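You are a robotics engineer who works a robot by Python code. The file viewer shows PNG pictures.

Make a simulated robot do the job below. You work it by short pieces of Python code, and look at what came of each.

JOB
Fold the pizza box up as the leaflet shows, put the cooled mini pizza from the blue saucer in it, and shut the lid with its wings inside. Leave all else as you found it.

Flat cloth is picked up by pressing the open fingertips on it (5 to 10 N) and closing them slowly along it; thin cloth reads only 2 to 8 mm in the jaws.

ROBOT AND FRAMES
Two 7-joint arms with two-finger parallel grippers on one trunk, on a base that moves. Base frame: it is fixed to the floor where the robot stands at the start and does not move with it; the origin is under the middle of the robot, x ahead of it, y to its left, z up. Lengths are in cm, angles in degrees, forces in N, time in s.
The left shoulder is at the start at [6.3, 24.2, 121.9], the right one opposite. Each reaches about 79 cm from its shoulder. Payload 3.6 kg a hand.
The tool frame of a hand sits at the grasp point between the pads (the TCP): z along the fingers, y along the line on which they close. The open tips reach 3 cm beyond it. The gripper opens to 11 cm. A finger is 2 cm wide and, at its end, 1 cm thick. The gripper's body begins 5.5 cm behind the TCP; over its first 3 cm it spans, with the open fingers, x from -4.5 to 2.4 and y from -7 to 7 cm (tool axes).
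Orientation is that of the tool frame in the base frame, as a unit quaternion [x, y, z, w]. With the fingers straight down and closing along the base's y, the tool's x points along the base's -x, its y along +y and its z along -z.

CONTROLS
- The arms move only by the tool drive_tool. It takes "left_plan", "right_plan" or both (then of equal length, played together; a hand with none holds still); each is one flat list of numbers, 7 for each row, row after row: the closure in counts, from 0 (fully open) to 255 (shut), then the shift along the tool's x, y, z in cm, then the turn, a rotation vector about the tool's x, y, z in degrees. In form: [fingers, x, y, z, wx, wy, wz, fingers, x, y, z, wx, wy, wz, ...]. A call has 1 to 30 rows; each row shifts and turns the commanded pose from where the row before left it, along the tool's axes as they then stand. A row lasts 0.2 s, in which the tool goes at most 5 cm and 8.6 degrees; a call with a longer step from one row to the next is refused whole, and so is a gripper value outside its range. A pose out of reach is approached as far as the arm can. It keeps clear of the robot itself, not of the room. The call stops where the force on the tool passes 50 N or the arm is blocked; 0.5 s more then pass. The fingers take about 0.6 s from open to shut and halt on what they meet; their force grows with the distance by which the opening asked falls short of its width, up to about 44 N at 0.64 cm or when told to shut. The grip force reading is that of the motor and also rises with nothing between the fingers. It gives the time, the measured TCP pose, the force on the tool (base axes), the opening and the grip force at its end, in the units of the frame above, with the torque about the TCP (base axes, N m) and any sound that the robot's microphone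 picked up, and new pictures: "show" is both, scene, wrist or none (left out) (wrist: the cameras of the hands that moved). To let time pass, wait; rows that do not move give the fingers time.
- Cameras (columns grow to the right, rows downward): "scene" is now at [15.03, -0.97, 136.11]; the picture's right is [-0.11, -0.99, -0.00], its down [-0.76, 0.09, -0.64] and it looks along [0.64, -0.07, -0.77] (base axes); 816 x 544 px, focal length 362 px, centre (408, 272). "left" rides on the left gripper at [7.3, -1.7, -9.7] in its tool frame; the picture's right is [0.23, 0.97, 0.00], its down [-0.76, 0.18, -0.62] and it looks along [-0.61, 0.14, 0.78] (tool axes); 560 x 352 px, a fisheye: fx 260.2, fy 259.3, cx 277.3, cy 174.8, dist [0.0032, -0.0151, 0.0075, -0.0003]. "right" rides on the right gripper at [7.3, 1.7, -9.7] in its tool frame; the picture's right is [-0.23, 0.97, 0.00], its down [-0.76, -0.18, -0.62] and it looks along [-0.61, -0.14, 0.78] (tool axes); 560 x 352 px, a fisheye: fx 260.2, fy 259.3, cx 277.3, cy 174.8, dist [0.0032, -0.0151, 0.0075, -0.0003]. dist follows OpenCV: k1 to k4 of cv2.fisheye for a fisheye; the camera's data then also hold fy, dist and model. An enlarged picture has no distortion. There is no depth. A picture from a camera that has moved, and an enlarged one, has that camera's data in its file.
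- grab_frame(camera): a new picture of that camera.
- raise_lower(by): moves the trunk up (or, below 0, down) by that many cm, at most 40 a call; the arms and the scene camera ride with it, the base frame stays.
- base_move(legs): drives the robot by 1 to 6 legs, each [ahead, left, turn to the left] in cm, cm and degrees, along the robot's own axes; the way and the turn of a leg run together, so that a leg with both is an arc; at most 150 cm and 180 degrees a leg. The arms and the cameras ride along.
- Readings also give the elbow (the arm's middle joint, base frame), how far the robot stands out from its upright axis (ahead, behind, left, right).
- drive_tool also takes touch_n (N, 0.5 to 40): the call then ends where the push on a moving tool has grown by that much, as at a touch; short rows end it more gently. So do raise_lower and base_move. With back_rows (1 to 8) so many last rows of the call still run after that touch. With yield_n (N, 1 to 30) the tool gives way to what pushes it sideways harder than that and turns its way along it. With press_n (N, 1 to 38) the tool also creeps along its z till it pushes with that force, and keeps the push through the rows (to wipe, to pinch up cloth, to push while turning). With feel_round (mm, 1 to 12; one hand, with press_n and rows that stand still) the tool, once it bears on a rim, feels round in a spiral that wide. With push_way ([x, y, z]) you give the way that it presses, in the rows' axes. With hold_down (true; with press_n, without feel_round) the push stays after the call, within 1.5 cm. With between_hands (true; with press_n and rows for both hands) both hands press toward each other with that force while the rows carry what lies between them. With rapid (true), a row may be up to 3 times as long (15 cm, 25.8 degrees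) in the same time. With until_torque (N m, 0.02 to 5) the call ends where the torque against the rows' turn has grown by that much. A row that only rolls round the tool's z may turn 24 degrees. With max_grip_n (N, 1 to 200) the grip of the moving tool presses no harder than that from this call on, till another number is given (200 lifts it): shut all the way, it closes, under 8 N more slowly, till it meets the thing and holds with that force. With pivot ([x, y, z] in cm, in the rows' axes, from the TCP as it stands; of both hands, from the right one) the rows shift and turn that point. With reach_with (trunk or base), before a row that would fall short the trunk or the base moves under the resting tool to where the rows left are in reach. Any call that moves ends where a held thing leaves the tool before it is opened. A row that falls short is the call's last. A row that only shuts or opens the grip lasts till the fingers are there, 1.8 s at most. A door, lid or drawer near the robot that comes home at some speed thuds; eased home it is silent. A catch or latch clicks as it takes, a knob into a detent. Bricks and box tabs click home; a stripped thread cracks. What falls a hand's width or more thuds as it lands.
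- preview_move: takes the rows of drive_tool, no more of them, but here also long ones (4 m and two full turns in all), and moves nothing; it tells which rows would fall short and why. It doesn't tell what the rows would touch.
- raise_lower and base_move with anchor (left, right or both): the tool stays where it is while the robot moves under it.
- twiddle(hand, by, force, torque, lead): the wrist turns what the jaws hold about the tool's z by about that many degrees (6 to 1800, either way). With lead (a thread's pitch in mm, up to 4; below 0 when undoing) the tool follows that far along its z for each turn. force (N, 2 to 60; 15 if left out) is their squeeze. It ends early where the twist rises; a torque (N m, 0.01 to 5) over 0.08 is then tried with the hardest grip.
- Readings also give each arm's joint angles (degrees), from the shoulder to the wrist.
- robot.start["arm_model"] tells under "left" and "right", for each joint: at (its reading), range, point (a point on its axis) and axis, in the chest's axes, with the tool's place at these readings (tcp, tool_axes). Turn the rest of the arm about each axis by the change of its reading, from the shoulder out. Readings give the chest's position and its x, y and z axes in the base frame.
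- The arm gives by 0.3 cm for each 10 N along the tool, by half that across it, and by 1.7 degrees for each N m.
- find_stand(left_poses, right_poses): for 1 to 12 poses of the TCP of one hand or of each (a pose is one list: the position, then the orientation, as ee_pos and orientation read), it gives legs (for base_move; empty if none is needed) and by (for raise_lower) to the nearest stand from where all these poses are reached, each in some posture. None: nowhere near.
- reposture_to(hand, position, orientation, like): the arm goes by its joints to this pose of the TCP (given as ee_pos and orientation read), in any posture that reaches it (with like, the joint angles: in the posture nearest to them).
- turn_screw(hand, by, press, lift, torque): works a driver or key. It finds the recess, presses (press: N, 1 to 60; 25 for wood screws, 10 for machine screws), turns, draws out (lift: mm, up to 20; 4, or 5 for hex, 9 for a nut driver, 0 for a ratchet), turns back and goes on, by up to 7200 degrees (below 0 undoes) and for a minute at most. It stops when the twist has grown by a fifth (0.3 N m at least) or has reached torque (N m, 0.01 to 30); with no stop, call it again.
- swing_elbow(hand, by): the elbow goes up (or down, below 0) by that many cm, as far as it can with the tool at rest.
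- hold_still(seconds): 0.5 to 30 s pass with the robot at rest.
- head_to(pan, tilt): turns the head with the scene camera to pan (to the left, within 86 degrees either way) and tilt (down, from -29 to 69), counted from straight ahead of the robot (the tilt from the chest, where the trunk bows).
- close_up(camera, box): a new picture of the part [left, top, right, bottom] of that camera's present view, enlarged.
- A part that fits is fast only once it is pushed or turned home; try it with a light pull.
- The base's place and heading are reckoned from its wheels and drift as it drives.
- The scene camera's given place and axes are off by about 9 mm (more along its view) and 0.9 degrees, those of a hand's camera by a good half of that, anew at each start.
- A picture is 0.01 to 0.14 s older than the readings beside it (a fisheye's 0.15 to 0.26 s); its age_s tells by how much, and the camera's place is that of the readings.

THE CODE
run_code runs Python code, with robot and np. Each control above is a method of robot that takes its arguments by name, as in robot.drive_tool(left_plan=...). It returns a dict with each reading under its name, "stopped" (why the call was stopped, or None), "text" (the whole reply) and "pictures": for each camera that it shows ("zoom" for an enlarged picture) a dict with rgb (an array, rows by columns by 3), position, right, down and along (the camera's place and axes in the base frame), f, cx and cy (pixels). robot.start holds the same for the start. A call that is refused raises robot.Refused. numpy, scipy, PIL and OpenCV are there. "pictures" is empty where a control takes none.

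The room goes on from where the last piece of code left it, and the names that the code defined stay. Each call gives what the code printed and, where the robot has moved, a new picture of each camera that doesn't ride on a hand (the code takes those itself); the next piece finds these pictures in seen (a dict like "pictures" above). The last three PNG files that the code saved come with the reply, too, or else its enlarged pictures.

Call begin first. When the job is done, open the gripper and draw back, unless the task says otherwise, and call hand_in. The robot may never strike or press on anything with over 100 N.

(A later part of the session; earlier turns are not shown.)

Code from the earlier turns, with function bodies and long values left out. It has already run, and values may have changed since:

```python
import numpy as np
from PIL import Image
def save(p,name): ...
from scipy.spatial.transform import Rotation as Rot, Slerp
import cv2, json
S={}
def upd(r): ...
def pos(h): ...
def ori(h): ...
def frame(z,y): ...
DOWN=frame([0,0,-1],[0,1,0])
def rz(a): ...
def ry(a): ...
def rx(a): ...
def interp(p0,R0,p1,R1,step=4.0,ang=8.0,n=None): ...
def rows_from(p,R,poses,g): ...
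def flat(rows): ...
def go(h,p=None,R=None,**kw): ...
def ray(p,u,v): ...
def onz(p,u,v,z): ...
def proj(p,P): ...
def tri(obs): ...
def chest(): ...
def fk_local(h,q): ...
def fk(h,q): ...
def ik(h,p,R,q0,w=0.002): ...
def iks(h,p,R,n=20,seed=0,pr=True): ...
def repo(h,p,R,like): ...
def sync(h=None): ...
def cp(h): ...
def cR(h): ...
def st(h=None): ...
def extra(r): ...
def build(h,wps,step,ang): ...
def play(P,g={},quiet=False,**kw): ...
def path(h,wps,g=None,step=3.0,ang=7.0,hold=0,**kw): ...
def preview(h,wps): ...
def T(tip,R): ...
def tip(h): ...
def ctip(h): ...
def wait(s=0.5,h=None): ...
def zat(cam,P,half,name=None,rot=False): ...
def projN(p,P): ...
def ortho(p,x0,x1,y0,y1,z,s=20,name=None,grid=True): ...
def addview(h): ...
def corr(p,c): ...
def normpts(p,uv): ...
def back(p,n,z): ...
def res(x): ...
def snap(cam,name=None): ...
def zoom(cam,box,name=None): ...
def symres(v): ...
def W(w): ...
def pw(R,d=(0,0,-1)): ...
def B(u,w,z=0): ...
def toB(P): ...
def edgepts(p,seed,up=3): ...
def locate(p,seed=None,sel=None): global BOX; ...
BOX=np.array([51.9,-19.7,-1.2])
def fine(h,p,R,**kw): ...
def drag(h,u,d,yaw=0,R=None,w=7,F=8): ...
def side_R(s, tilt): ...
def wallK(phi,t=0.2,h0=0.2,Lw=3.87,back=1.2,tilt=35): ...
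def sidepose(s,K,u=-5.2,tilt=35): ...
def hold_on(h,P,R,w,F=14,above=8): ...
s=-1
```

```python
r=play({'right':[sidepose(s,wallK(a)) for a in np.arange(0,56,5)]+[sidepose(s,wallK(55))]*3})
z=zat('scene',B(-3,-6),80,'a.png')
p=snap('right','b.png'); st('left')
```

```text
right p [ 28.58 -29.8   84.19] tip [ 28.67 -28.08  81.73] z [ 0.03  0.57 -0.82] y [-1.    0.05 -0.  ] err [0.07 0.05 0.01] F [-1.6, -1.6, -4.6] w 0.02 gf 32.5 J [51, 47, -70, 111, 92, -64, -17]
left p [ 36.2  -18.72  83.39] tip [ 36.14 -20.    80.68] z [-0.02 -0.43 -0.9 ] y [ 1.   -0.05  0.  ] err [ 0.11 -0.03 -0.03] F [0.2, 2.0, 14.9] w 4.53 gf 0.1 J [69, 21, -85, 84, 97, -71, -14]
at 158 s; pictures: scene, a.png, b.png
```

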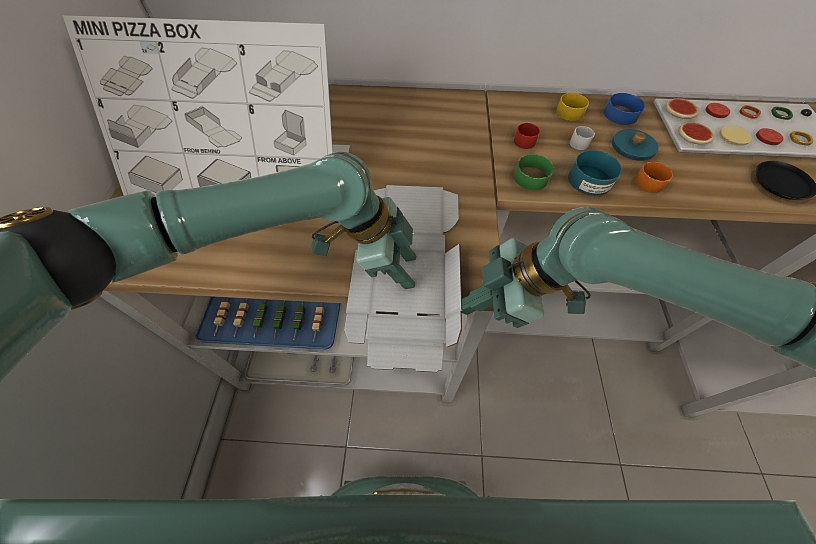

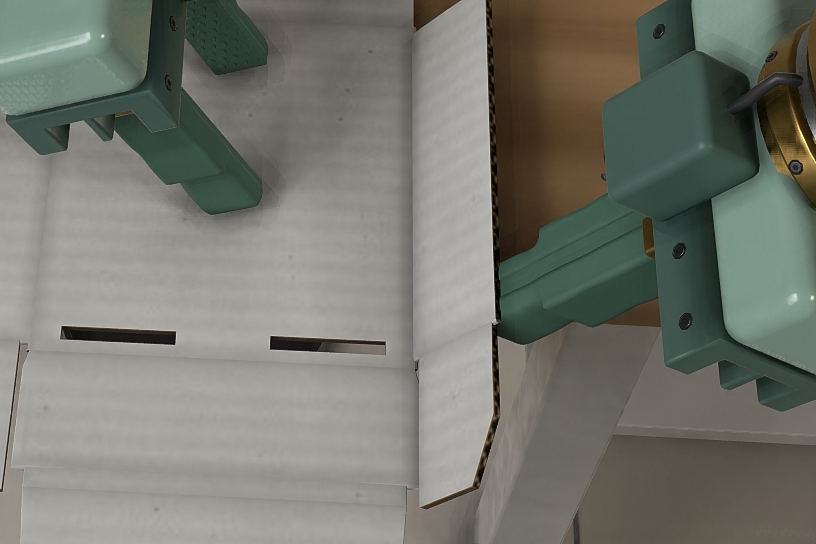

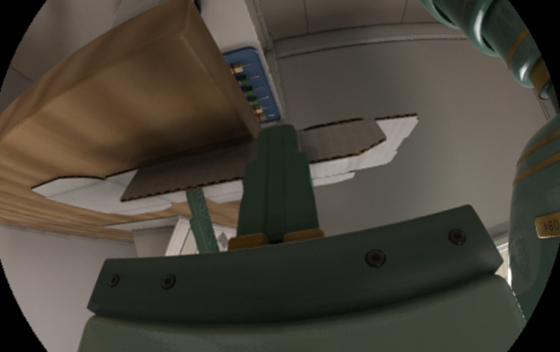

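```python
r=play({'right':[sidepose(s,wallK(a)) for a in np.arange(60,116,4)]+[sidepose(s,wallK(115))]*4})
z1=zat('scene',B(-3,-6),80,'a.png')
r=play({'right':[sidepose(s,wallK(a)) for a in np.arange(110,54,-8)]+[sidepose(s,np.array([5,3.0]))]*3})
z2=zat('scene',B(-3,-6),80,'b.png')
p=snap('right','c.png'); st('left')
```

```text
right p [ 28.68 -27.2   84.79] tip [ 28.78 -25.47  82.34] z [ 0.03  0.58 -0.82] y [-1.    0.05 -0.  ] err [0.05 0.01 0.17] F [-0.8, -4.1, 0.0] w 0.02 gf 32.0 J [52, 43, -71, 111, 90, -66, -12]
right p [ 28.28 -33.09  84.93] tip [ 28.38 -31.36  82.48] z [ 0.03  0.58 -0.82] y [-1.    0.05 -0.  ] err [-0.07  0.06  0.02] F [0.1, 1.1, -0.2] w 0.02 gf 32.1 J [50, 53, -69, 112, 97, -64, -22]
left p [ 36.19 -18.69  83.39] tip [ 36.13 -19.97  80.68] z [-0.02 -0.43 -0.9 ] y [ 1.   -0.05  0.  ] err [ 0.1   0.   -0.03] F [-0.1, 1.6, 13.9] w 4.53 gf 0.2 J [69, 21, -85, 84, 98, -71, -14]
at 164 s; pictures: scene, a.png, b.png, c.png
```

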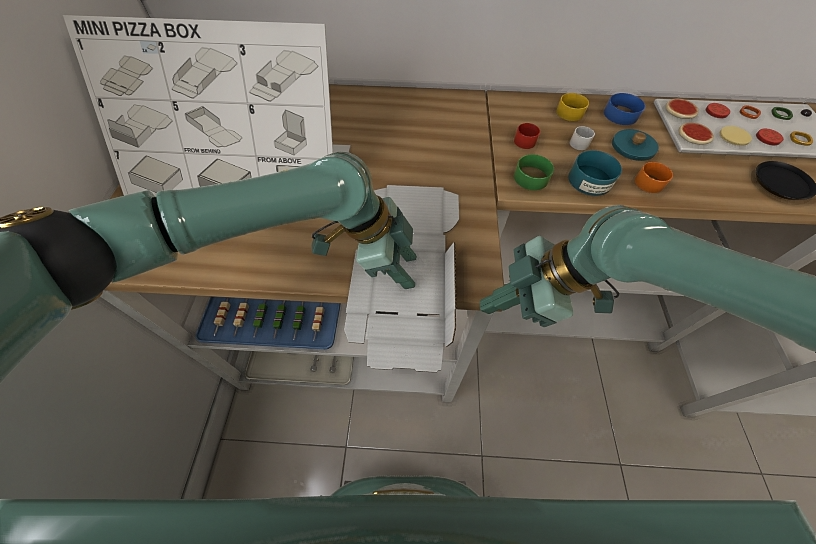

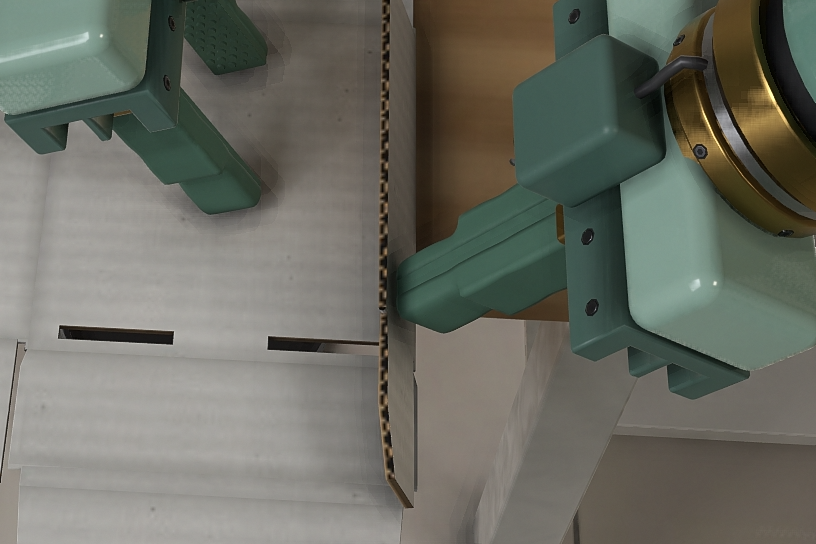

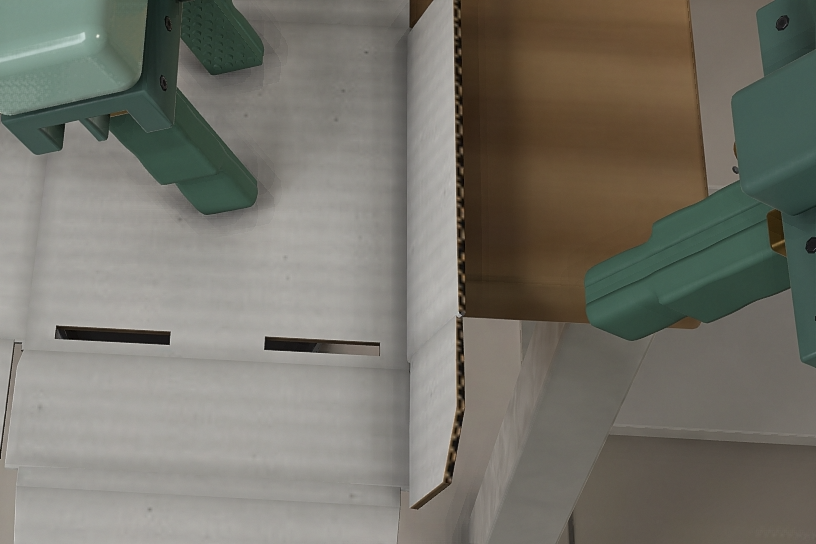

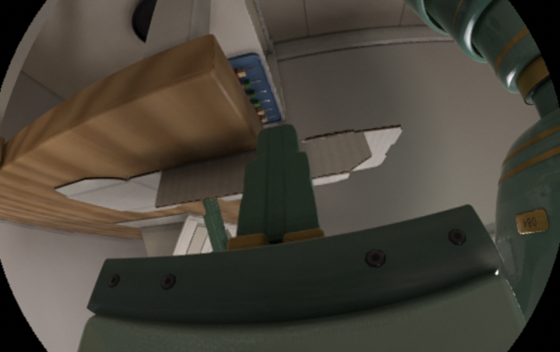

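```python
H0=0.13
ANG=dict(sL=0,sR=0,eL=0,eR=0,f=0,sp=0,inn=0,b=0,lid=0,wL=0,wR=0)
def hinge(P,o,ax,a):
    return Rot.from_rotvec(np.array(ax,float)*np.radians(a)).apply(P-np.array(o,float))+np.array(o,float)
def panels(A):
    out={}
    def P(l): return np.array([[u,w,H0] for u,w in l],float)
    out['base']=P([(-6.55,-6.1),(-6.55,6.1),(6.55,6.1),(6.55,-6.1)])
    for s,n in((1,'L'),(-1,'R')):
        side=P([(-6.35,s*6.1),(-6.35,s*9.97),(6.28,s*9.97),(6.28,s*6.1)])
        ear=P([(-6.35,s*6.48),(-11.22,s*6.48),(-11.22,s*8.78),(-9.25,s*9.78),(-6.35,s*9.78)])
        ear=hinge(ear,[-6.3,0,H0],[0,1,0],A['e'+n])
        out['s'+n]=hinge(side,[0,s*6.1,H0],[s,0,0],A['s'+n]);out['e'+n]=hinge(ear,[0,s*6.1,H0],[s,0,0],A['s'+n])
        wg=P([(11.25,s*5.7),(11.55,s*6.65),(12.4,s*7.5),(14.6,s*8.72),(20.85,s*8.72),(22.05,s*5.7)])
        wg=hinge(wg,[0,s*5.7,H0],[s,0,0],A['w'+n])
        out['w'+n]=hinge(hinge(wg,[10.55,0,H0],[0,-1,0],A['lid']),[6.55,0,H0],[0,-1,0],A['b'])
    out['b']=hinge(P([(6.55,-6.08),(6.55,6.08),(10.55,6.08),(10.55,-6.08)]),[6.55,0,H0],[0,-1,0],A['b'])
    out['lid']=hinge(hinge(P([(10.55,-5.7),(10.55,5.7),(22.75,5.7),(22.75,-5.7)]),[10.55,0,H0],[0,-1,0],A['lid']),[6.55,0,H0],[0,-1,0],A['b'])
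    f=lambda X:hinge(X,[-6.6,0,H0],[0,1,0],A['f']); g=lambda X:hinge(X,[-10.6,0,H0],[0,1,0],A['sp']); k=lambda X:hinge(X,[-11.2,0,H0],[0,1,0],A['inn'])
    out['f']=f(P([(-6.6,-6.24),(-6.6,6.24),(-10.6,6.24),(-10.6,-6.24)]))
    out['sp']=f(g(P([(-10.6,-5.8),(-10.6,5.8),(-11.2,5.8),(-11.2,-5.8)])))
    out['inn']=f(g(k(P([(-11.2,-5.8),(-11.2,5.8),(-14.8,5.52),(-14.8,5.1),(-15.1,4.85),(-15.1,1.85),(-14.8,1.55),(-14.8,-1.55),(-15.1,-1.85),(-15.1,-4.85),(-14.8,-5.1),(-14.8,-5.52)]))))
    for s in(1,-1): out['slot%d'%s]=P([(-6.1,s*1.5),(-6.1,s*5.15),(-5.6,s*5.15),(-5.6,s*1.5)])+[0,0,0.12]
    return out
def toW(X): return np.array([B(*x) for x in X])
def overlay(p,name=None,A=None,keys=None,rot=False):
    im=p['rgb'].copy()
    for k,X in panels(A or ANG).items():
        if keys and k not in keys: continue
        X=toW(X);X=np.concatenate([np.linspace(X[i],X[(i+1)%len(X)],6) for i in range(len(X))])
        uv=projN(p,X)-0.5;cv2.polylines(im,[(uv*16).astype(np.int32)],True,(255,40,40),1,cv2.LINE_AA,4)
    if rot: im=np.ascontiguousarray(im[::-1,::-1])
    if name: Image.fromarray(im).save(name)
    return im
def fitang(p,key,pan,idx,uv,A=None,rng=(-20,200)):
    A=dict(A or ANG);best=[]
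    for a in np.arange(*rng,0.5):
        A[key]=a;best.append((np.linalg.norm(projN(p,toW(panels(A)[pan][idx:idx+1]))[0]-uv),a))
    e,a=min(best);print(key,a,'err px',round(e,1));return a
def slotfit(p,uvs):
    # outer rear corners of the left and right slots
    global BOX
    a,b=[onz(p,u,v,80.25) for u,v in uvs];d=a-b;yaw=np.degrees(np.arctan2(-d[0],d[1]));m=(a+b)/2
    c=m[:2]+5.6*np.array([np.cos(np.radians(yaw)),np.sin(np.radians(yaw))]);print('slotfit',c.round(2),round(yaw,2),np.linalg.norm(d).round(2));return np.r_[c,yaw]
slotfit(z2,[(55,325),(380,342)])
fitang(z1,'sR','sR',1,(383,309),rng=(60,150));ANG['sR']=fitang(z2,'sR','sR',1,(461,316),rng=(40,150))
overlay(z2,'a.png');
```

```text
slotfit [ 34.18 -19.68] -2.71 10.37
sR 110.0 err px 4.1
sR 74.0 err px 0.4
at 164 s; pictures: a.png
```

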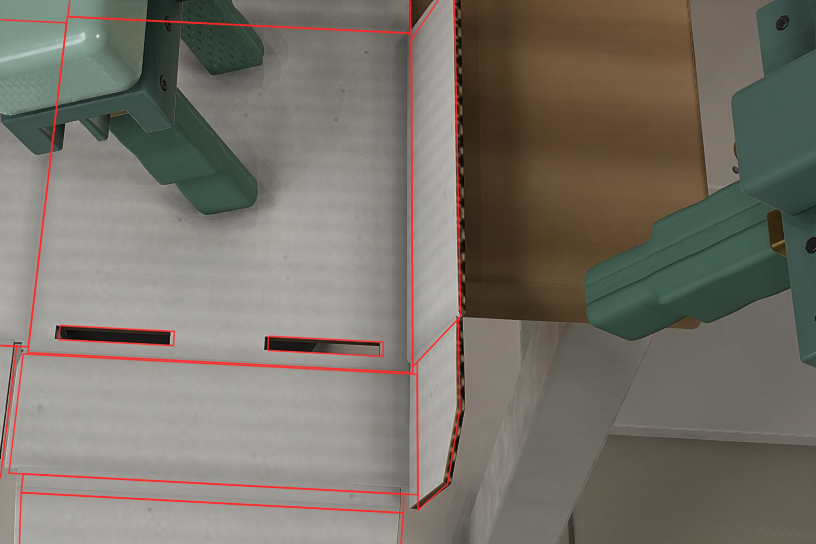

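```python
BOX=np.array([34.18,-19.68,-2.71])
def sidefold(h,s,a0,a1,u=-5.2):
    path(h,[sidepose(s,wallK(a0),u=u)],step=1,quiet=True)
    play({h:[sidepose(s,wallK(a),u=u) for a in np.linspace(a0,a1,16)]+[sidepose(s,wallK(a1),u=u)]*4})
    z1=zat('scene',B(-1,0),100,'a.png')
    play({h:[sidepose(s,wallK(a),u=u) for a in np.linspace(a1,70,10)]+[sidepose(s,np.array([4,3.0]),u=u)]*3},quiet=True)
    z2=zat('scene',B(-1,0),100,'b.png')
    return z1,z2
z1,z2=sidefold('right',-1,70,136)
```

```text
right p [ 28.81 -26.32  84.23] tip [ 28.9  -24.6   81.77] z [ 0.03  0.57 -0.82] y [-1.    0.05 -0.  ] err [ 0.15 -0.08  0.12] F [-2.1, -6.2, 1.0] w 0.02 gf 32.4 J [52, 42, -72, 110, 89, -66, -11]
at 172 s; pictures: scene, a.png, b.png
```

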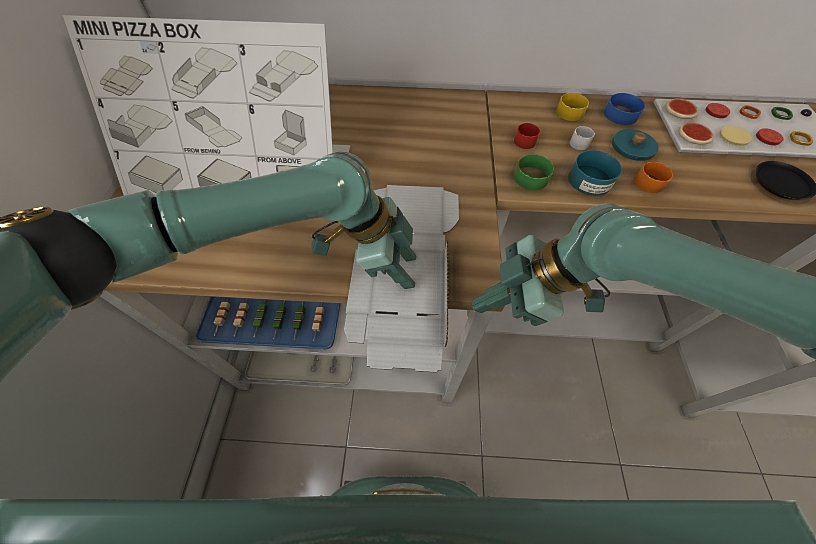

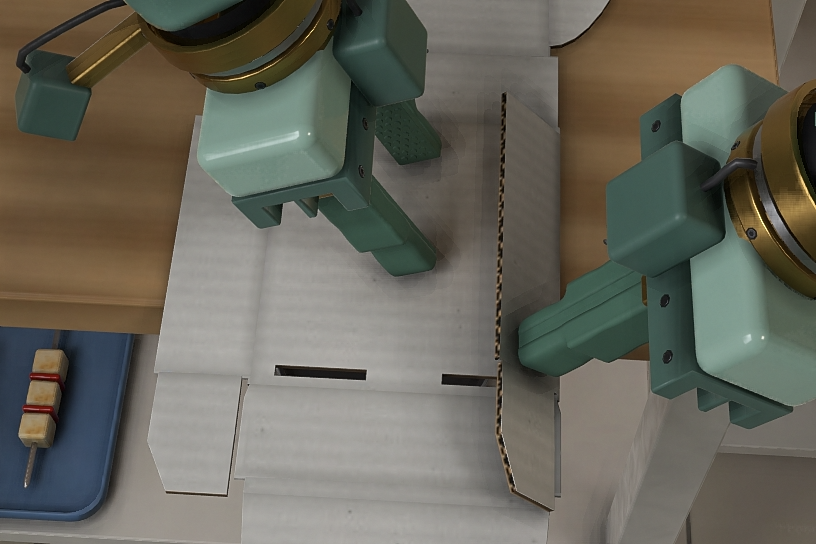

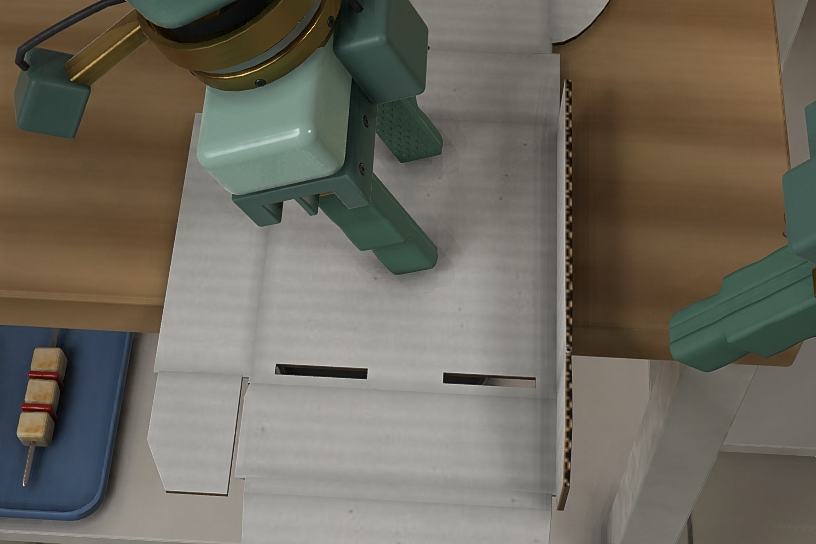

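```python
BOX=slotfit(z2,[(275,364),(536,377)])
fitang(z1,'sR','sR',2,(504,94),rng=(60,160));ANG['sR']=fitang(z2,'sR','sR',2,(568,81),rng=(40,150));fitang(z2,'sR','sR',1,(569,355),rng=(40,150))
# swap roles
go('right',*T(B(-2,-14,9),side_R(-1,25)),g=W(4.5))
path('left',[(cp('left')+[0,0.5,3],None),T(B(-5,14,9),side_R(1,35))],step=2)
hold_on('right',B(1.8,0.5,0),side_R(-1,22),4.5,F=16,above=9)
z=zat('scene',B(-1,0),100,'b.png')
```

```text
slotfit [ 34.18 -19.65] -2.56 10.38
sR 130.0 err px 0.5
sR 89.0 err px 0.1
sR 90.0 err px 2.2
right p [ 31.61 -34.62  91.69] tip [ 31.69 -33.33  88.98] z [ 0.03  0.43 -0.9 ] y [-1.    0.05 -0.  ] err [ 0.11  0.19 -0.03] F [-0.1, -0.1, 0.4] w 4.56 gf 0.2 J [65, 52, -71, 113, 105, -82, -8]
left p [30.18 -3.6  91.11] tip [30.1  -5.3  88.64] z [-0.03 -0.57 -0.82] y [ 1.   -0.05 -0.  ] err [ 0.29  0.12 -0.35] F [-0.4, -0.3, 0.3] w 4.53 gf 0.1 J [66, 56, -76, 113, 111, -69, -25]
  >> stopped in row 5 (right hand): the force on the tool changed by as much as was asked; the commanded pose now lies on the row's line, as far along as the tool got
right p [ 35.99 -20.4   83.38] tip [ 36.04 -19.28  80.6 ] z [ 0.02  0.37 -0.93] y [-1.    0.05 -0.  ] err [0. 0. 0.] F [0.5, -1.8, 16.4] w 4.56 gf 0.3 J [64, 21, -78, 87, 92, -79, -4]
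at 182 s; pictures: scene, b.png
```

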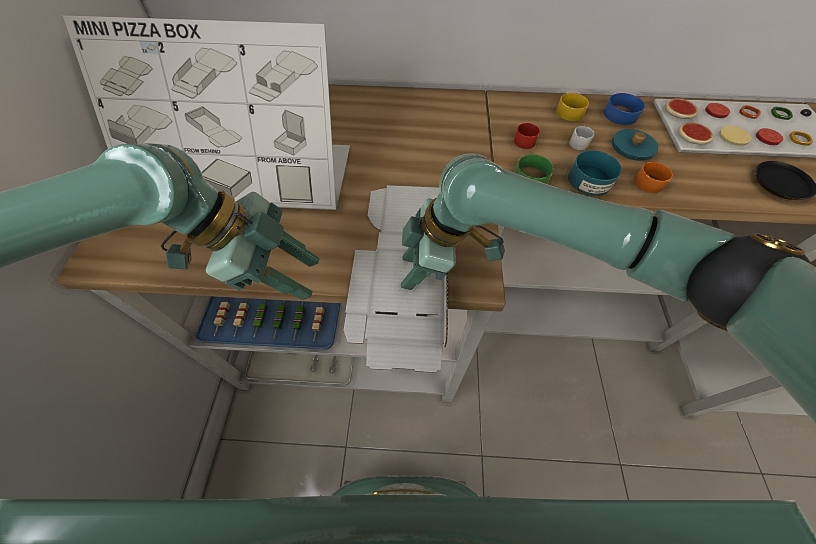

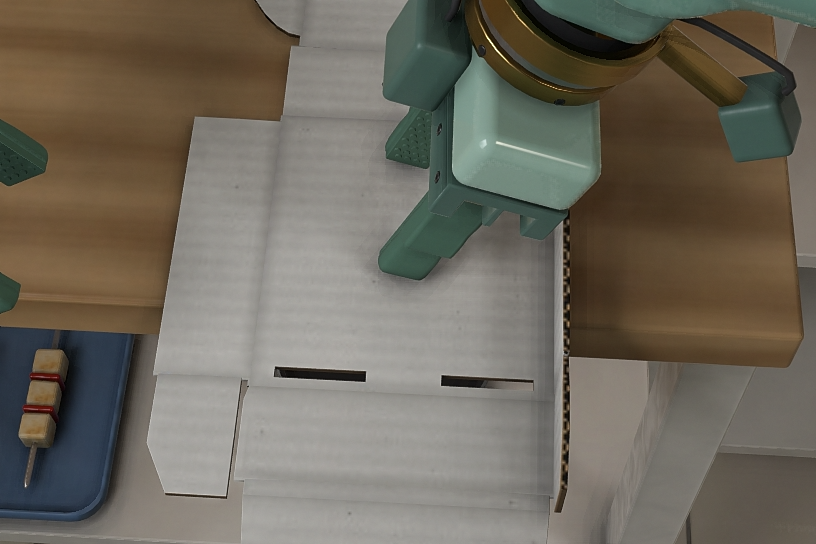

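```python
s=1
path('left',[sidepose(s,np.array([8,6]),u=-7),sidepose(s,np.array([6,1.5]),u=-5.6)],g=255,hold=1)
fine('left',*sidepose(s,np.array([5.5,0.8]),u=-5.3))
go('left',*sidepose(s,np.array([5.5,-1.4]),u=-5.3),step=0.5,touch_n=5)
go('left',*sidepose(s,wallK(0)+[0,-0.3],u=-5.3),step=0.5,hold=2)
r=play({'left':[sidepose(s,wallK(a),u=-5.3) for a in np.arange(0,71,5)]+[sidepose(s,wallK(70),u=-5.3)]*2})
z=zat('scene',B(-1,0),100,'b.png')
```

```text
left p [29.21 -4.56 82.98] tip [29.13 -6.26 80.51] z [-0.03 -0.57 -0.82] y [ 1.   -0.05  0.  ] err [-0.03  0.25 -0.43] F [-0.4, -0.2, -0.5] w 0.0 gf 30.3 J [57, 51, -78, 106, 102, -61, -32]
left p [29.82 -5.36 82.76] tip [29.74 -7.08 80.3 ] z [-0.03 -0.57 -0.82] y [ 1.   -0.05  0.  ] err [ 0.3  -0.04  0.05] F [-0.9, 0.3, 0.0] w 0.0 gf 30.3 J [57, 49, -78, 104, 102, -61, -33]
left p [29.62 -5.52 80.65] tip [29.54 -7.24 78.19] z [-0.03 -0.57 -0.82] y [ 1.   -0.05  0.  ] err [ 0.1  -0.2   0.14] F [-0.6, -0.1, -1.2] w 0.0 gf 31.1 J [55, 48, -78, 101, 101, -59, -36]
left p [29.58 -7.62 80.61] tip [29.5  -9.33 78.15] z [-0.03 -0.57 -0.82] y [ 1.   -0.05  0.  ] err [ 0.17  0.02 -0.02] F [-1.5, 1.6, -1.0] w 0.0 gf 30.5 J [55, 45, -79, 101, 98, -59, -31]
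left p [29.65 -9.75 84.79] tip [ 29.57 -11.45  82.32] z [-0.03 -0.57 -0.82] y [ 1.   -0.05  0.  ] err [ 0.33 -0.03  0.24] F [0.0, 4.7, -1.5] w 0.0 gf 30.6 J [60, 44, -79, 107, 98, -63, -22]
at 192 s; pictures: scene, b.png
```

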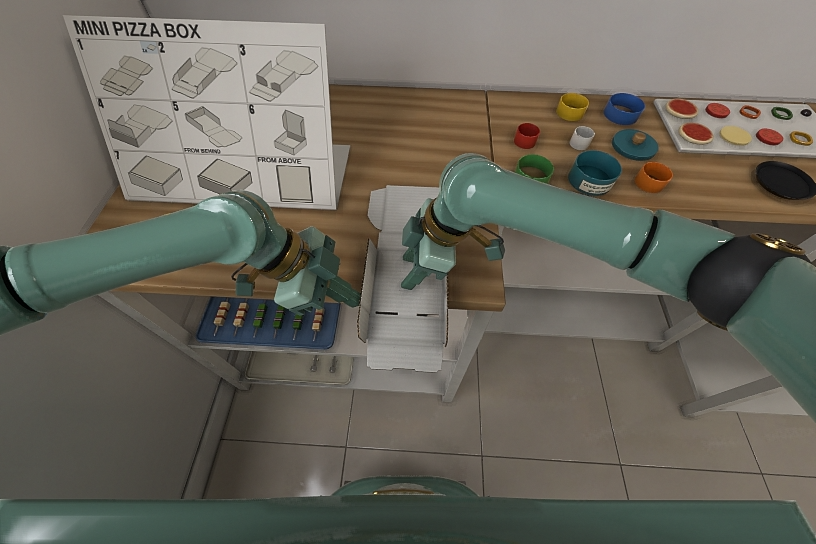

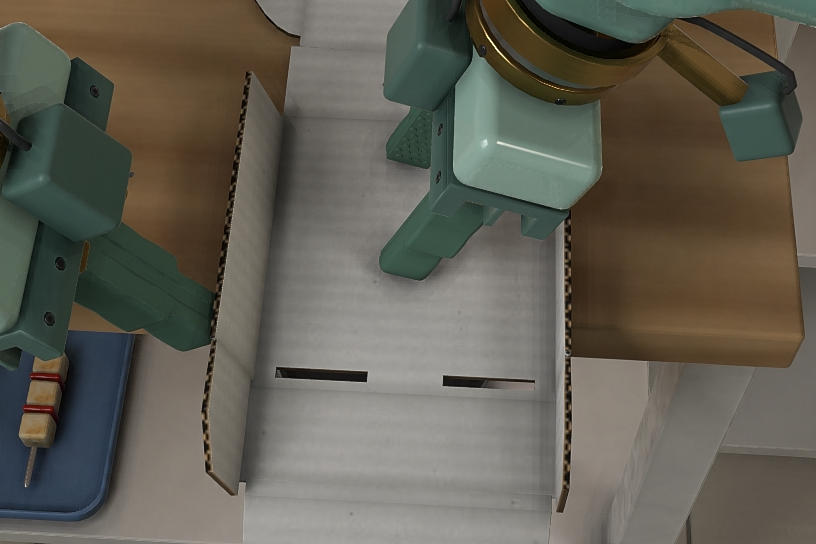

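```python
z1,z2=sidefold('left',1,70,135,u=-5.3)
```

```text
left p [ 29.51 -12.52  84.46] tip [ 29.43 -14.24  82.  ] z [-0.03 -0.57 -0.82] y [ 1.   -0.05  0.  ] err [0.32 0.04 0.32] F [-1.7, 4.5, 1.7] w 0.0 gf 30.1 J [60, 40, -80, 106, 95, -63, -18]
at 199 s; pictures: scene, a.png, b.png
```

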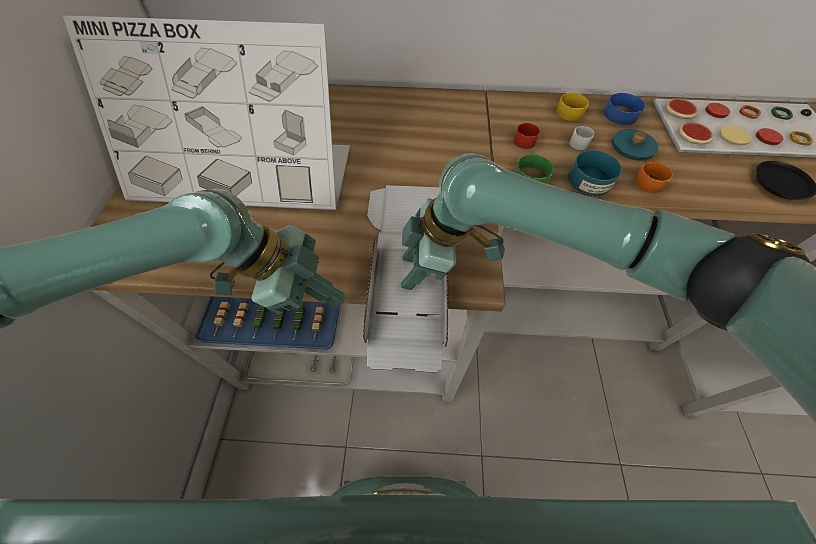

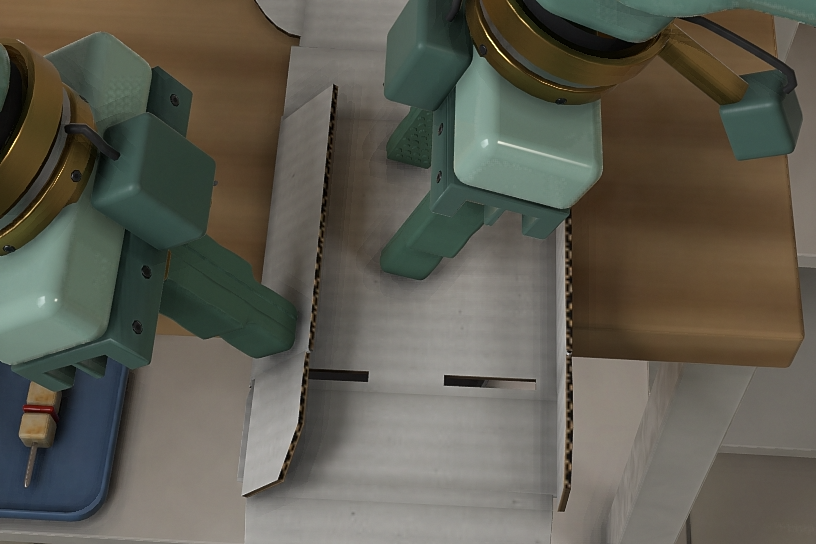

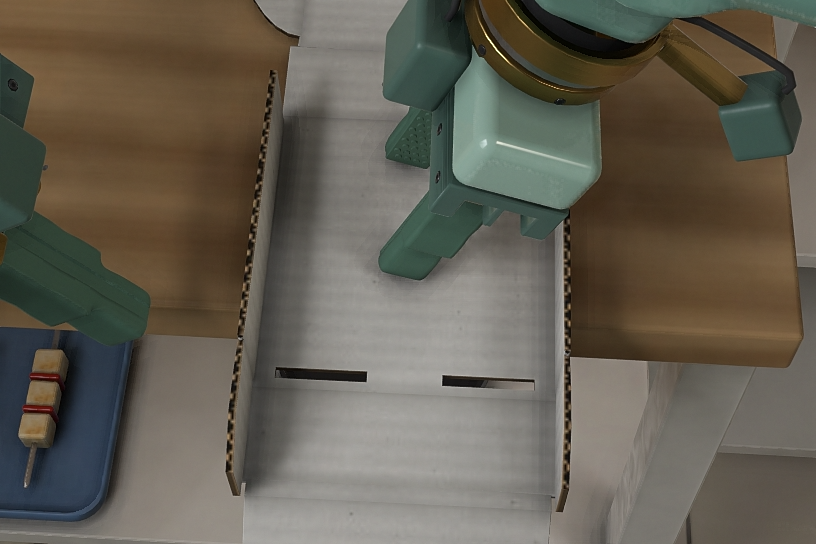

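```python
BOX=slotfit(z2,[(275,367),(535,380)])
fitang(z1,'sL','sL',2,(335,86),rng=(60,160));ANG['sL']=fitang(z2,'sL','sL',2,(273,71),rng=(40,150));fitang(z2,'sL','sL',1,(240,340),rng=(40,150));fitang(z2,'sR','sR',1,(567,355),rng=(40,150))
overlay(z2,'a.png');
```

```text
slotfit [ 34.1  -19.68] -2.59 10.38
sL 129.0 err px 0.7
sL 88.5 err px 0.7
sL 89.0 err px 0.5
sR 90.5 err px 1.1
at 199 s; pictures: a.png
```

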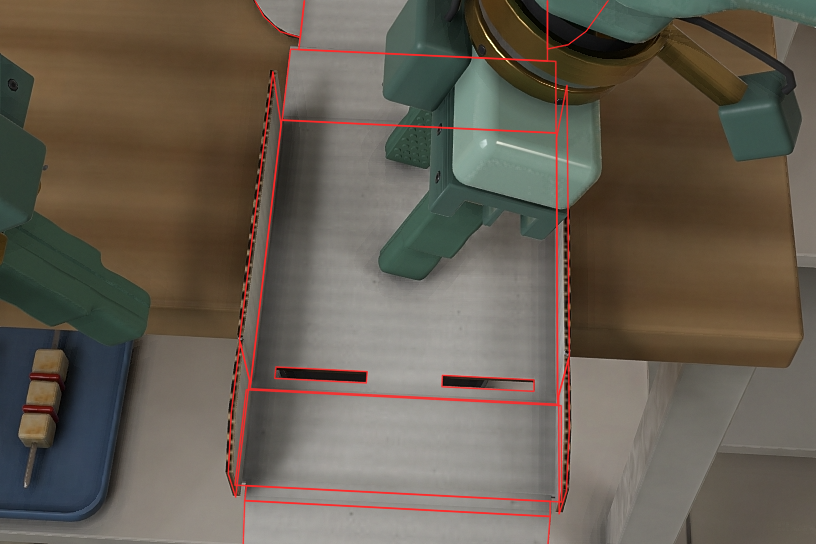

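```python
def Bv(v): return rz(BOX[2]).apply(np.array(v,float))
TIPC=np.array([[sx*0.8,sy*0.85,0] for sx in(1,-1) for sy in(1,-1)])
def touchpose(Pface,n,R,t=0.13):
    """tip centre so that the tip's nearest corner touches the face at Pface (box coords), n: face normal towards finger"""
    nW=Bv(n);sup=max(-(R.apply(TIPC)@nW))
    return T(B(*Pface)+nW*(sup+t),R)
def earR(s,yaw=25,tilt=42): return rz(BOX[2]-s*yaw)*ry(-tilt)*DOWN
def earpose(s,a,r=3.5,h=1.7,gap=0):
    a=np.radians(a);d=np.array([-np.cos(a),-s*np.sin(a),0]);n=np.array([-np.sin(a),s*np.cos(a),0])
    return touchpose(np.array([-6.3,s*6.1,h])+r*d+gap*n,n,earR(s))
for a in(0,45,90,130):
    P,R=earpose(1,a);q,e=ik('left',P,R,np.array(S['left_joint angles']));print(a,toB(P+3*R.as_matrix()[:,2]).round(1),q.round(),round(e,2),fk('left',q)[2][[3,5]].round().tolist())
preview('left',[earpose(1,0,gap=4,h=5),earpose(1,0,gap=1),earpose(1,45),earpose(1,90),earpose(1,130)])
```

```text
0 [-9.8  7.3  1.7] [  7.  30. -50. 133.  22. -86.  57.] 0.0 [[-3.0, 19.0, 92.0], [12.0, -5.0, 98.0]]
45 [-9.5  4.3  1.7] [  8.  23. -52. 130.  20. -89.  57.] 0.01 [[-3.0, 16.0, 90.0], [12.0, -8.0, 98.0]]
90 [-7.3  2.6  1.7] [ 12.  19. -51. 125.  21. -89.  56.] 0.0 [[-1.0, 13.0, 90.0], [14.0, -10.0, 98.0]]
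130 [-4.9  2.7  1.7] [ 16.  19. -51. 122.  25. -88.  56.] 0.0 [[1.0, 13.0, 90.0], [16.0, -10.0, 98.0]]
every row is in reach
at 199 s; pictures: scene
```

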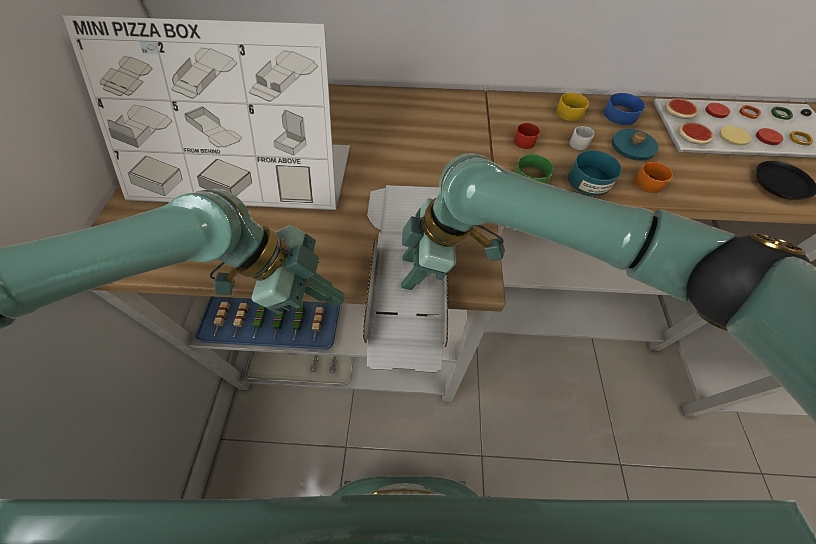

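```python
def earfold(h,s,a0,a1,first=True):
    if first:
        path(h,[earpose(s,a0,gap=4,h=5),earpose(s,a0,gap=1.5)],g=255,hold=1,quiet=True)
        fine(h,*earpose(s,a0,gap=1.0))
    play({h:[earpose(s,a0)]+[earpose(s,a) for a in np.arange(a0,a1,6)]+[earpose(s,a1)]*4})
    z1=zat('scene',B(-3,0),90,'a.png')
    play({h:[earpose(s,a) for a in np.linspace(a1,80,7)]+[earpose(s,75,gap=1.5)]*1},quiet=True)
    path(h,[earpose(s,70,gap=3,h=3)],hold=2,quiet=True)
    z2=zat('scene',B(-3,0),90,'b.png')
    return z1,z2
z1,z2=earfold('left',1,0,128)
p=snap('left','c.png')
```

```text
left p [ 22.85 -10.21  84.03] tip [ 24.63 -11.14  81.8 ] z [ 0.59 -0.31 -0.74] y [ 0.46  0.89 -0.  ] err [-0.06 -0.14  0.1 ] F [0.7, 0.1, 0.5] w 0.0 gf 30.5 J [26, 41, -69, 134, 23, -85, 77]
left p [ 27.48 -15.89  83.99] tip [ 29.26 -16.82  81.76] z [ 0.59 -0.31 -0.74] y [ 0.46  0.89 -0.  ] err [0.09 0.01 0.06] F [-0.8, -0.6, 0.3] w 0.0 gf 30.6 J [32, 28, -69, 122, 28, -89, 75]
at 211 s; pictures: scene, a.png, b.png, c.png
```

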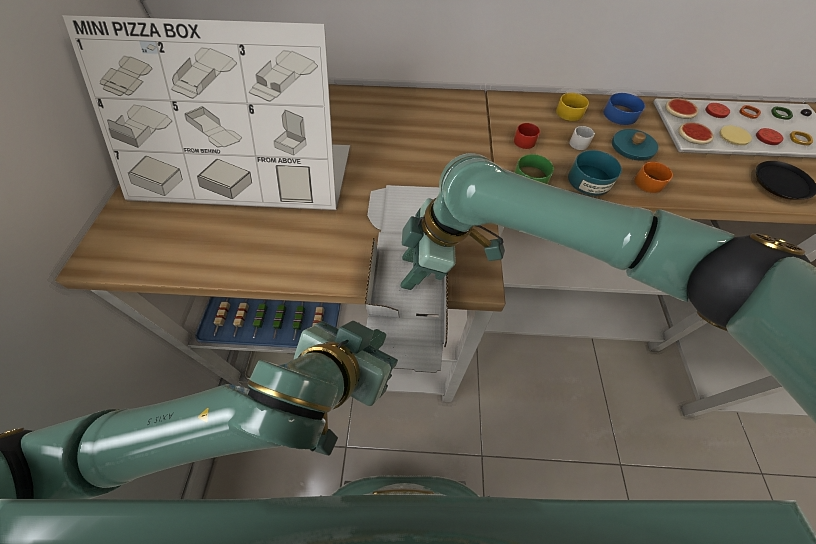

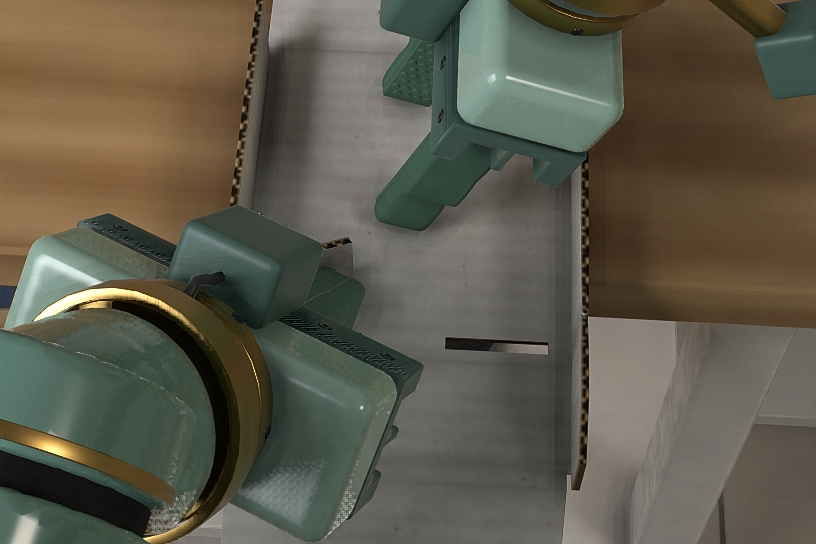

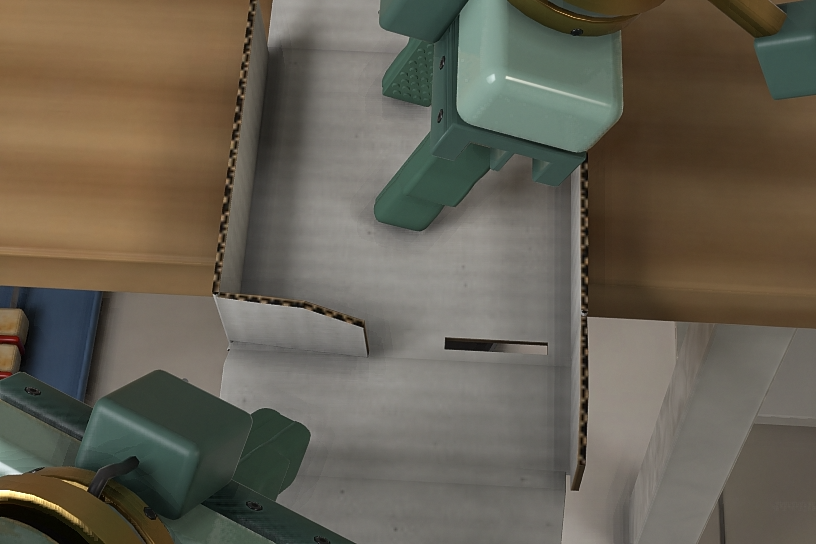

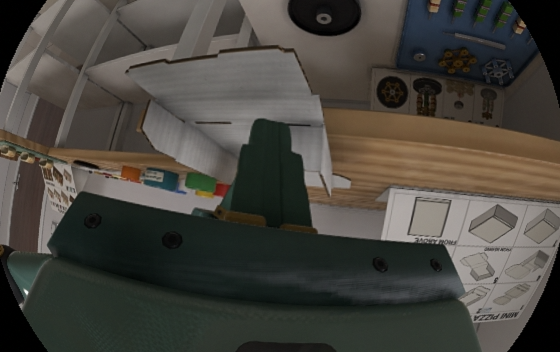

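```python
fitang(z2,'sL','sL',1,(216,294),rng=(40,150))
ANG['eL']=fitang(z2,'eL','eL',2,(365,324),rng=(40,150));fitang(z1,'eL','eL',2,(351,240),rng=(40,150))
overlay(z2,'c.png')
path('left',[T(B(-10,12,9),side_R(1,25))],g=W(4))
path('right',[(cp('right')+[0,0,7],None),T(B(-12,-14,9),earR(-1))],step=2)
hold_on('left',B(2.6,0,0),side_R(1,22),4.0,F=16,above=9)
z1,z2=earfold('right',-1,0,129)
```

```text
sL 86.5 err px 3.6
eL 87.0 err px 1.9
eL 125.5 err px 5.1
left p [24.59 -6.03 91.73] tip [24.53 -7.29 89.01] z [-0.02 -0.42 -0.91] y [ 1.   -0.04 -0.  ] err [-0.12 -0.05  0.01] F [-0.4, -0.8, -0.7] w 3.98 gf 0.1 J [62, 52, -73, 126, 101, -83, 0]
  >> right hand out of reach, approached as far as the arm can: row 13 (row 13: joint 4 at its end (1 is at the shoulder); short by 0.7 cm and 2.0 degrees)
right p [ 23.05 -31.06  90.38] tip [ 24.6  -30.04  88.02] z [ 0.52  0.34 -0.79] y [-0.59  0.81 -0.03] err [0. 0. 0.] F [0.0, 0.2, -0.6] w 4.56 gf 0.0 J [44, 52, -75, 144, 44, -88, 76]
  >> stopped in row 5 (left hand): the force on the tool changed by as much as was asked; the commanded pose now lies on the row's line, as far along as the tool got
left p [ 36.82 -18.64  83.41] tip [ 36.77 -19.76  80.63] z [-0.02 -0.37 -0.93] y [ 1.   -0.04  0.  ] err [0. 0. 0.] F [0.6, 2.1, 17.0] w 4.01 gf 0.2 J [64, 18, -76, 82, 94, -82, -11]
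right p [ 22.05 -28.2   83.91] tip [ 23.9  -27.44  81.68] z [ 0.62  0.25 -0.74] y [-0.38  0.92 -0.  ] err [-0.03  0.05 -0.02] F [0.2, 0.3, -0.3] w 0.02 gf 33.0 J [32, 41, -78, 134, 22, -91, 90]
right p [ 26.97 -22.83  83.95] tip [ 28.82 -22.07  81.72] z [ 0.62  0.25 -0.74] y [-0.38  0.92 -0.  ] err [-0.17  0.04  0.02] F [-1.4, -0.5, -0.4] w 0.02 gf 32.6 J [36, 29, -75, 123, 28, -93, 87]
at 236 s; pictures: scene, c.png, a.png, b.png
```

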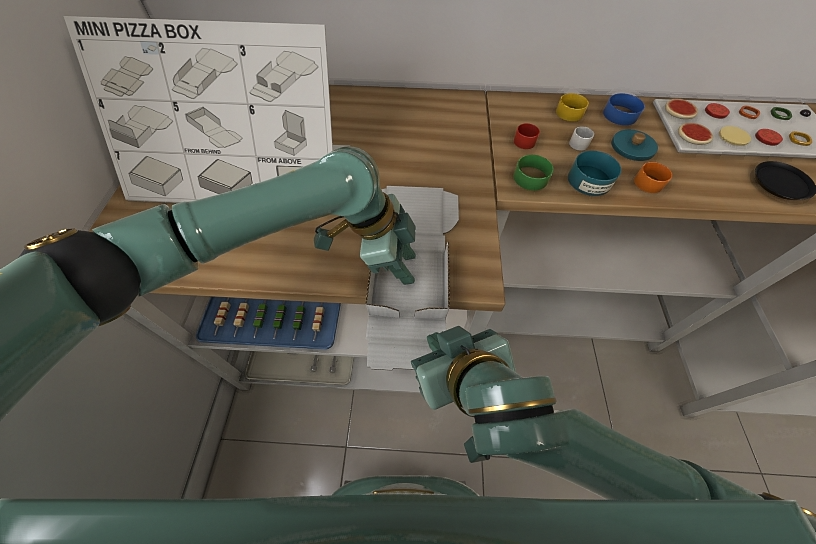

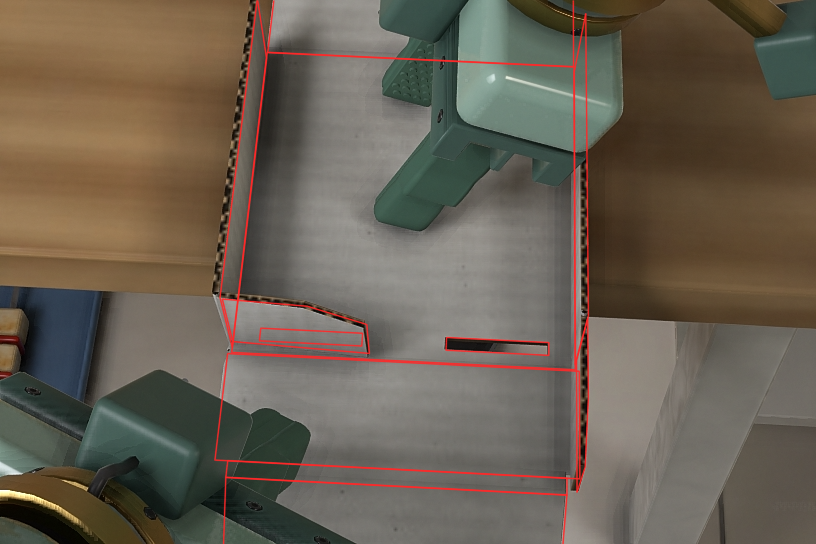

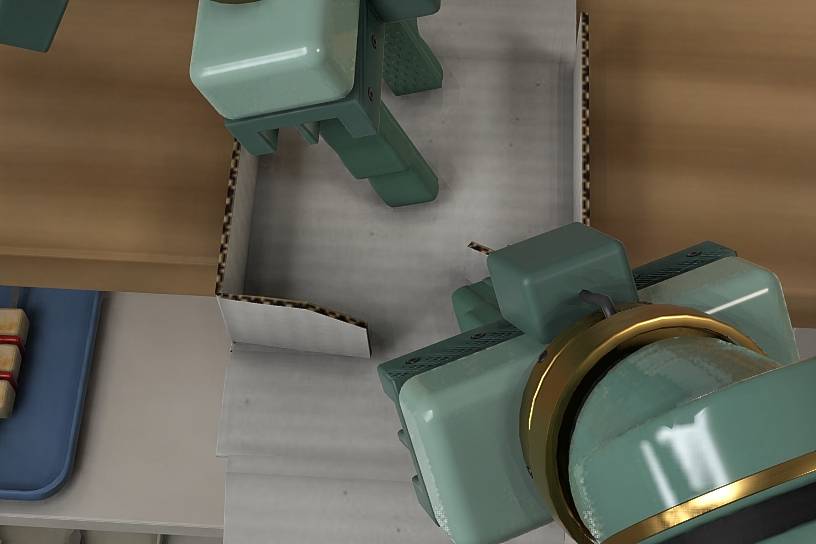

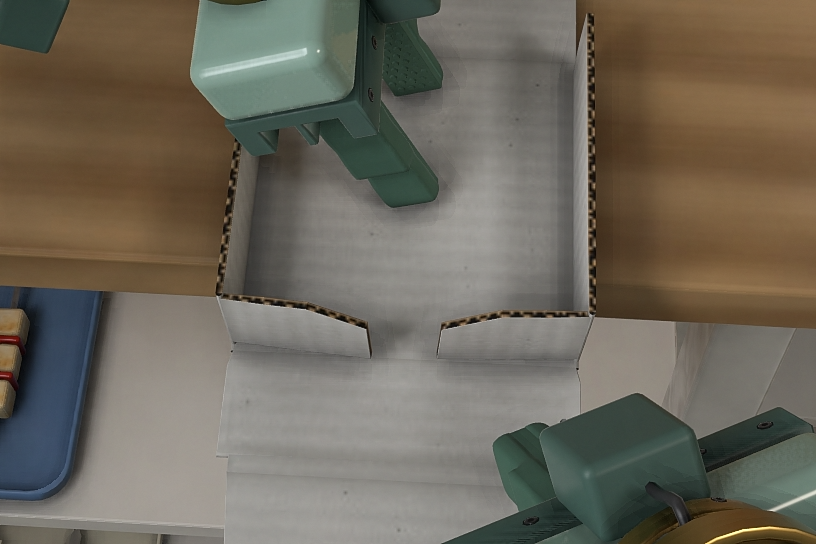

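```python
ANG['sR']=fitang(z2,'sR','sR',2,(591,15),rng=(40,150));ANG['sL']=fitang(z2,'sL','sL',1,(219,295),rng=(40,150))
ANG['eR']=fitang(z2,'eR','eR',2,(443,326),rng=(40,150))
path('left',[(cp('left')+[0,0.5,7],None),T(B(0,14,12),side_R(1,30))],step=2)
path('right',[T(B(-6,-20,10),side_R(-1,20))])
r=upd(robot.base_move(legs=[[-10,0,0]])); extra(r); sync(); print(S['robot x, y, heading'],S['chest position'])
r=upd(robot.head_to(pan=0,tilt=52))
z=zat('scene',B(3,0),110,'a.png')
locate(z,seed=B(16,0,0.25),sel=lambda T_:T_[:,0]>7)
overlay(z,'b.png');
```

```text
sR 86.0 err px 0.4
sL 87.5 err px 2.6
eR 87.0 err px 2.3
left p [34.87 -4.18 93.97] tip [34.79 -5.67 91.37] z [-0.03 -0.5  -0.87] y [ 1.   -0.05 -0.  ] err [ 0.07  0.02 -0.63] F [-0.3, 0.1, -0.3] w 4.01 gf 0.0 J [66, 47, -66, 104, 115, -86, -18]
right p [ 27.17 -40.37  92.66] tip [ 27.21 -39.34  89.84] z [ 0.01  0.34 -0.94] y [-1.    0.05  0.  ] err [ 0.01  0.05 -0.16] F [0.4, 0.4, -0.4] w 0.02 gf 32.5 J [49, 59, -52, 124, 108, -97, -3]
[-21.87, -18.74, -0.0] [-17.11, -18.85, 120.4]
BOX [ 34.14 -19.59  -2.71] inliers 0.28 1496
at 244 s; pictures: scene, a.png, b.png
```

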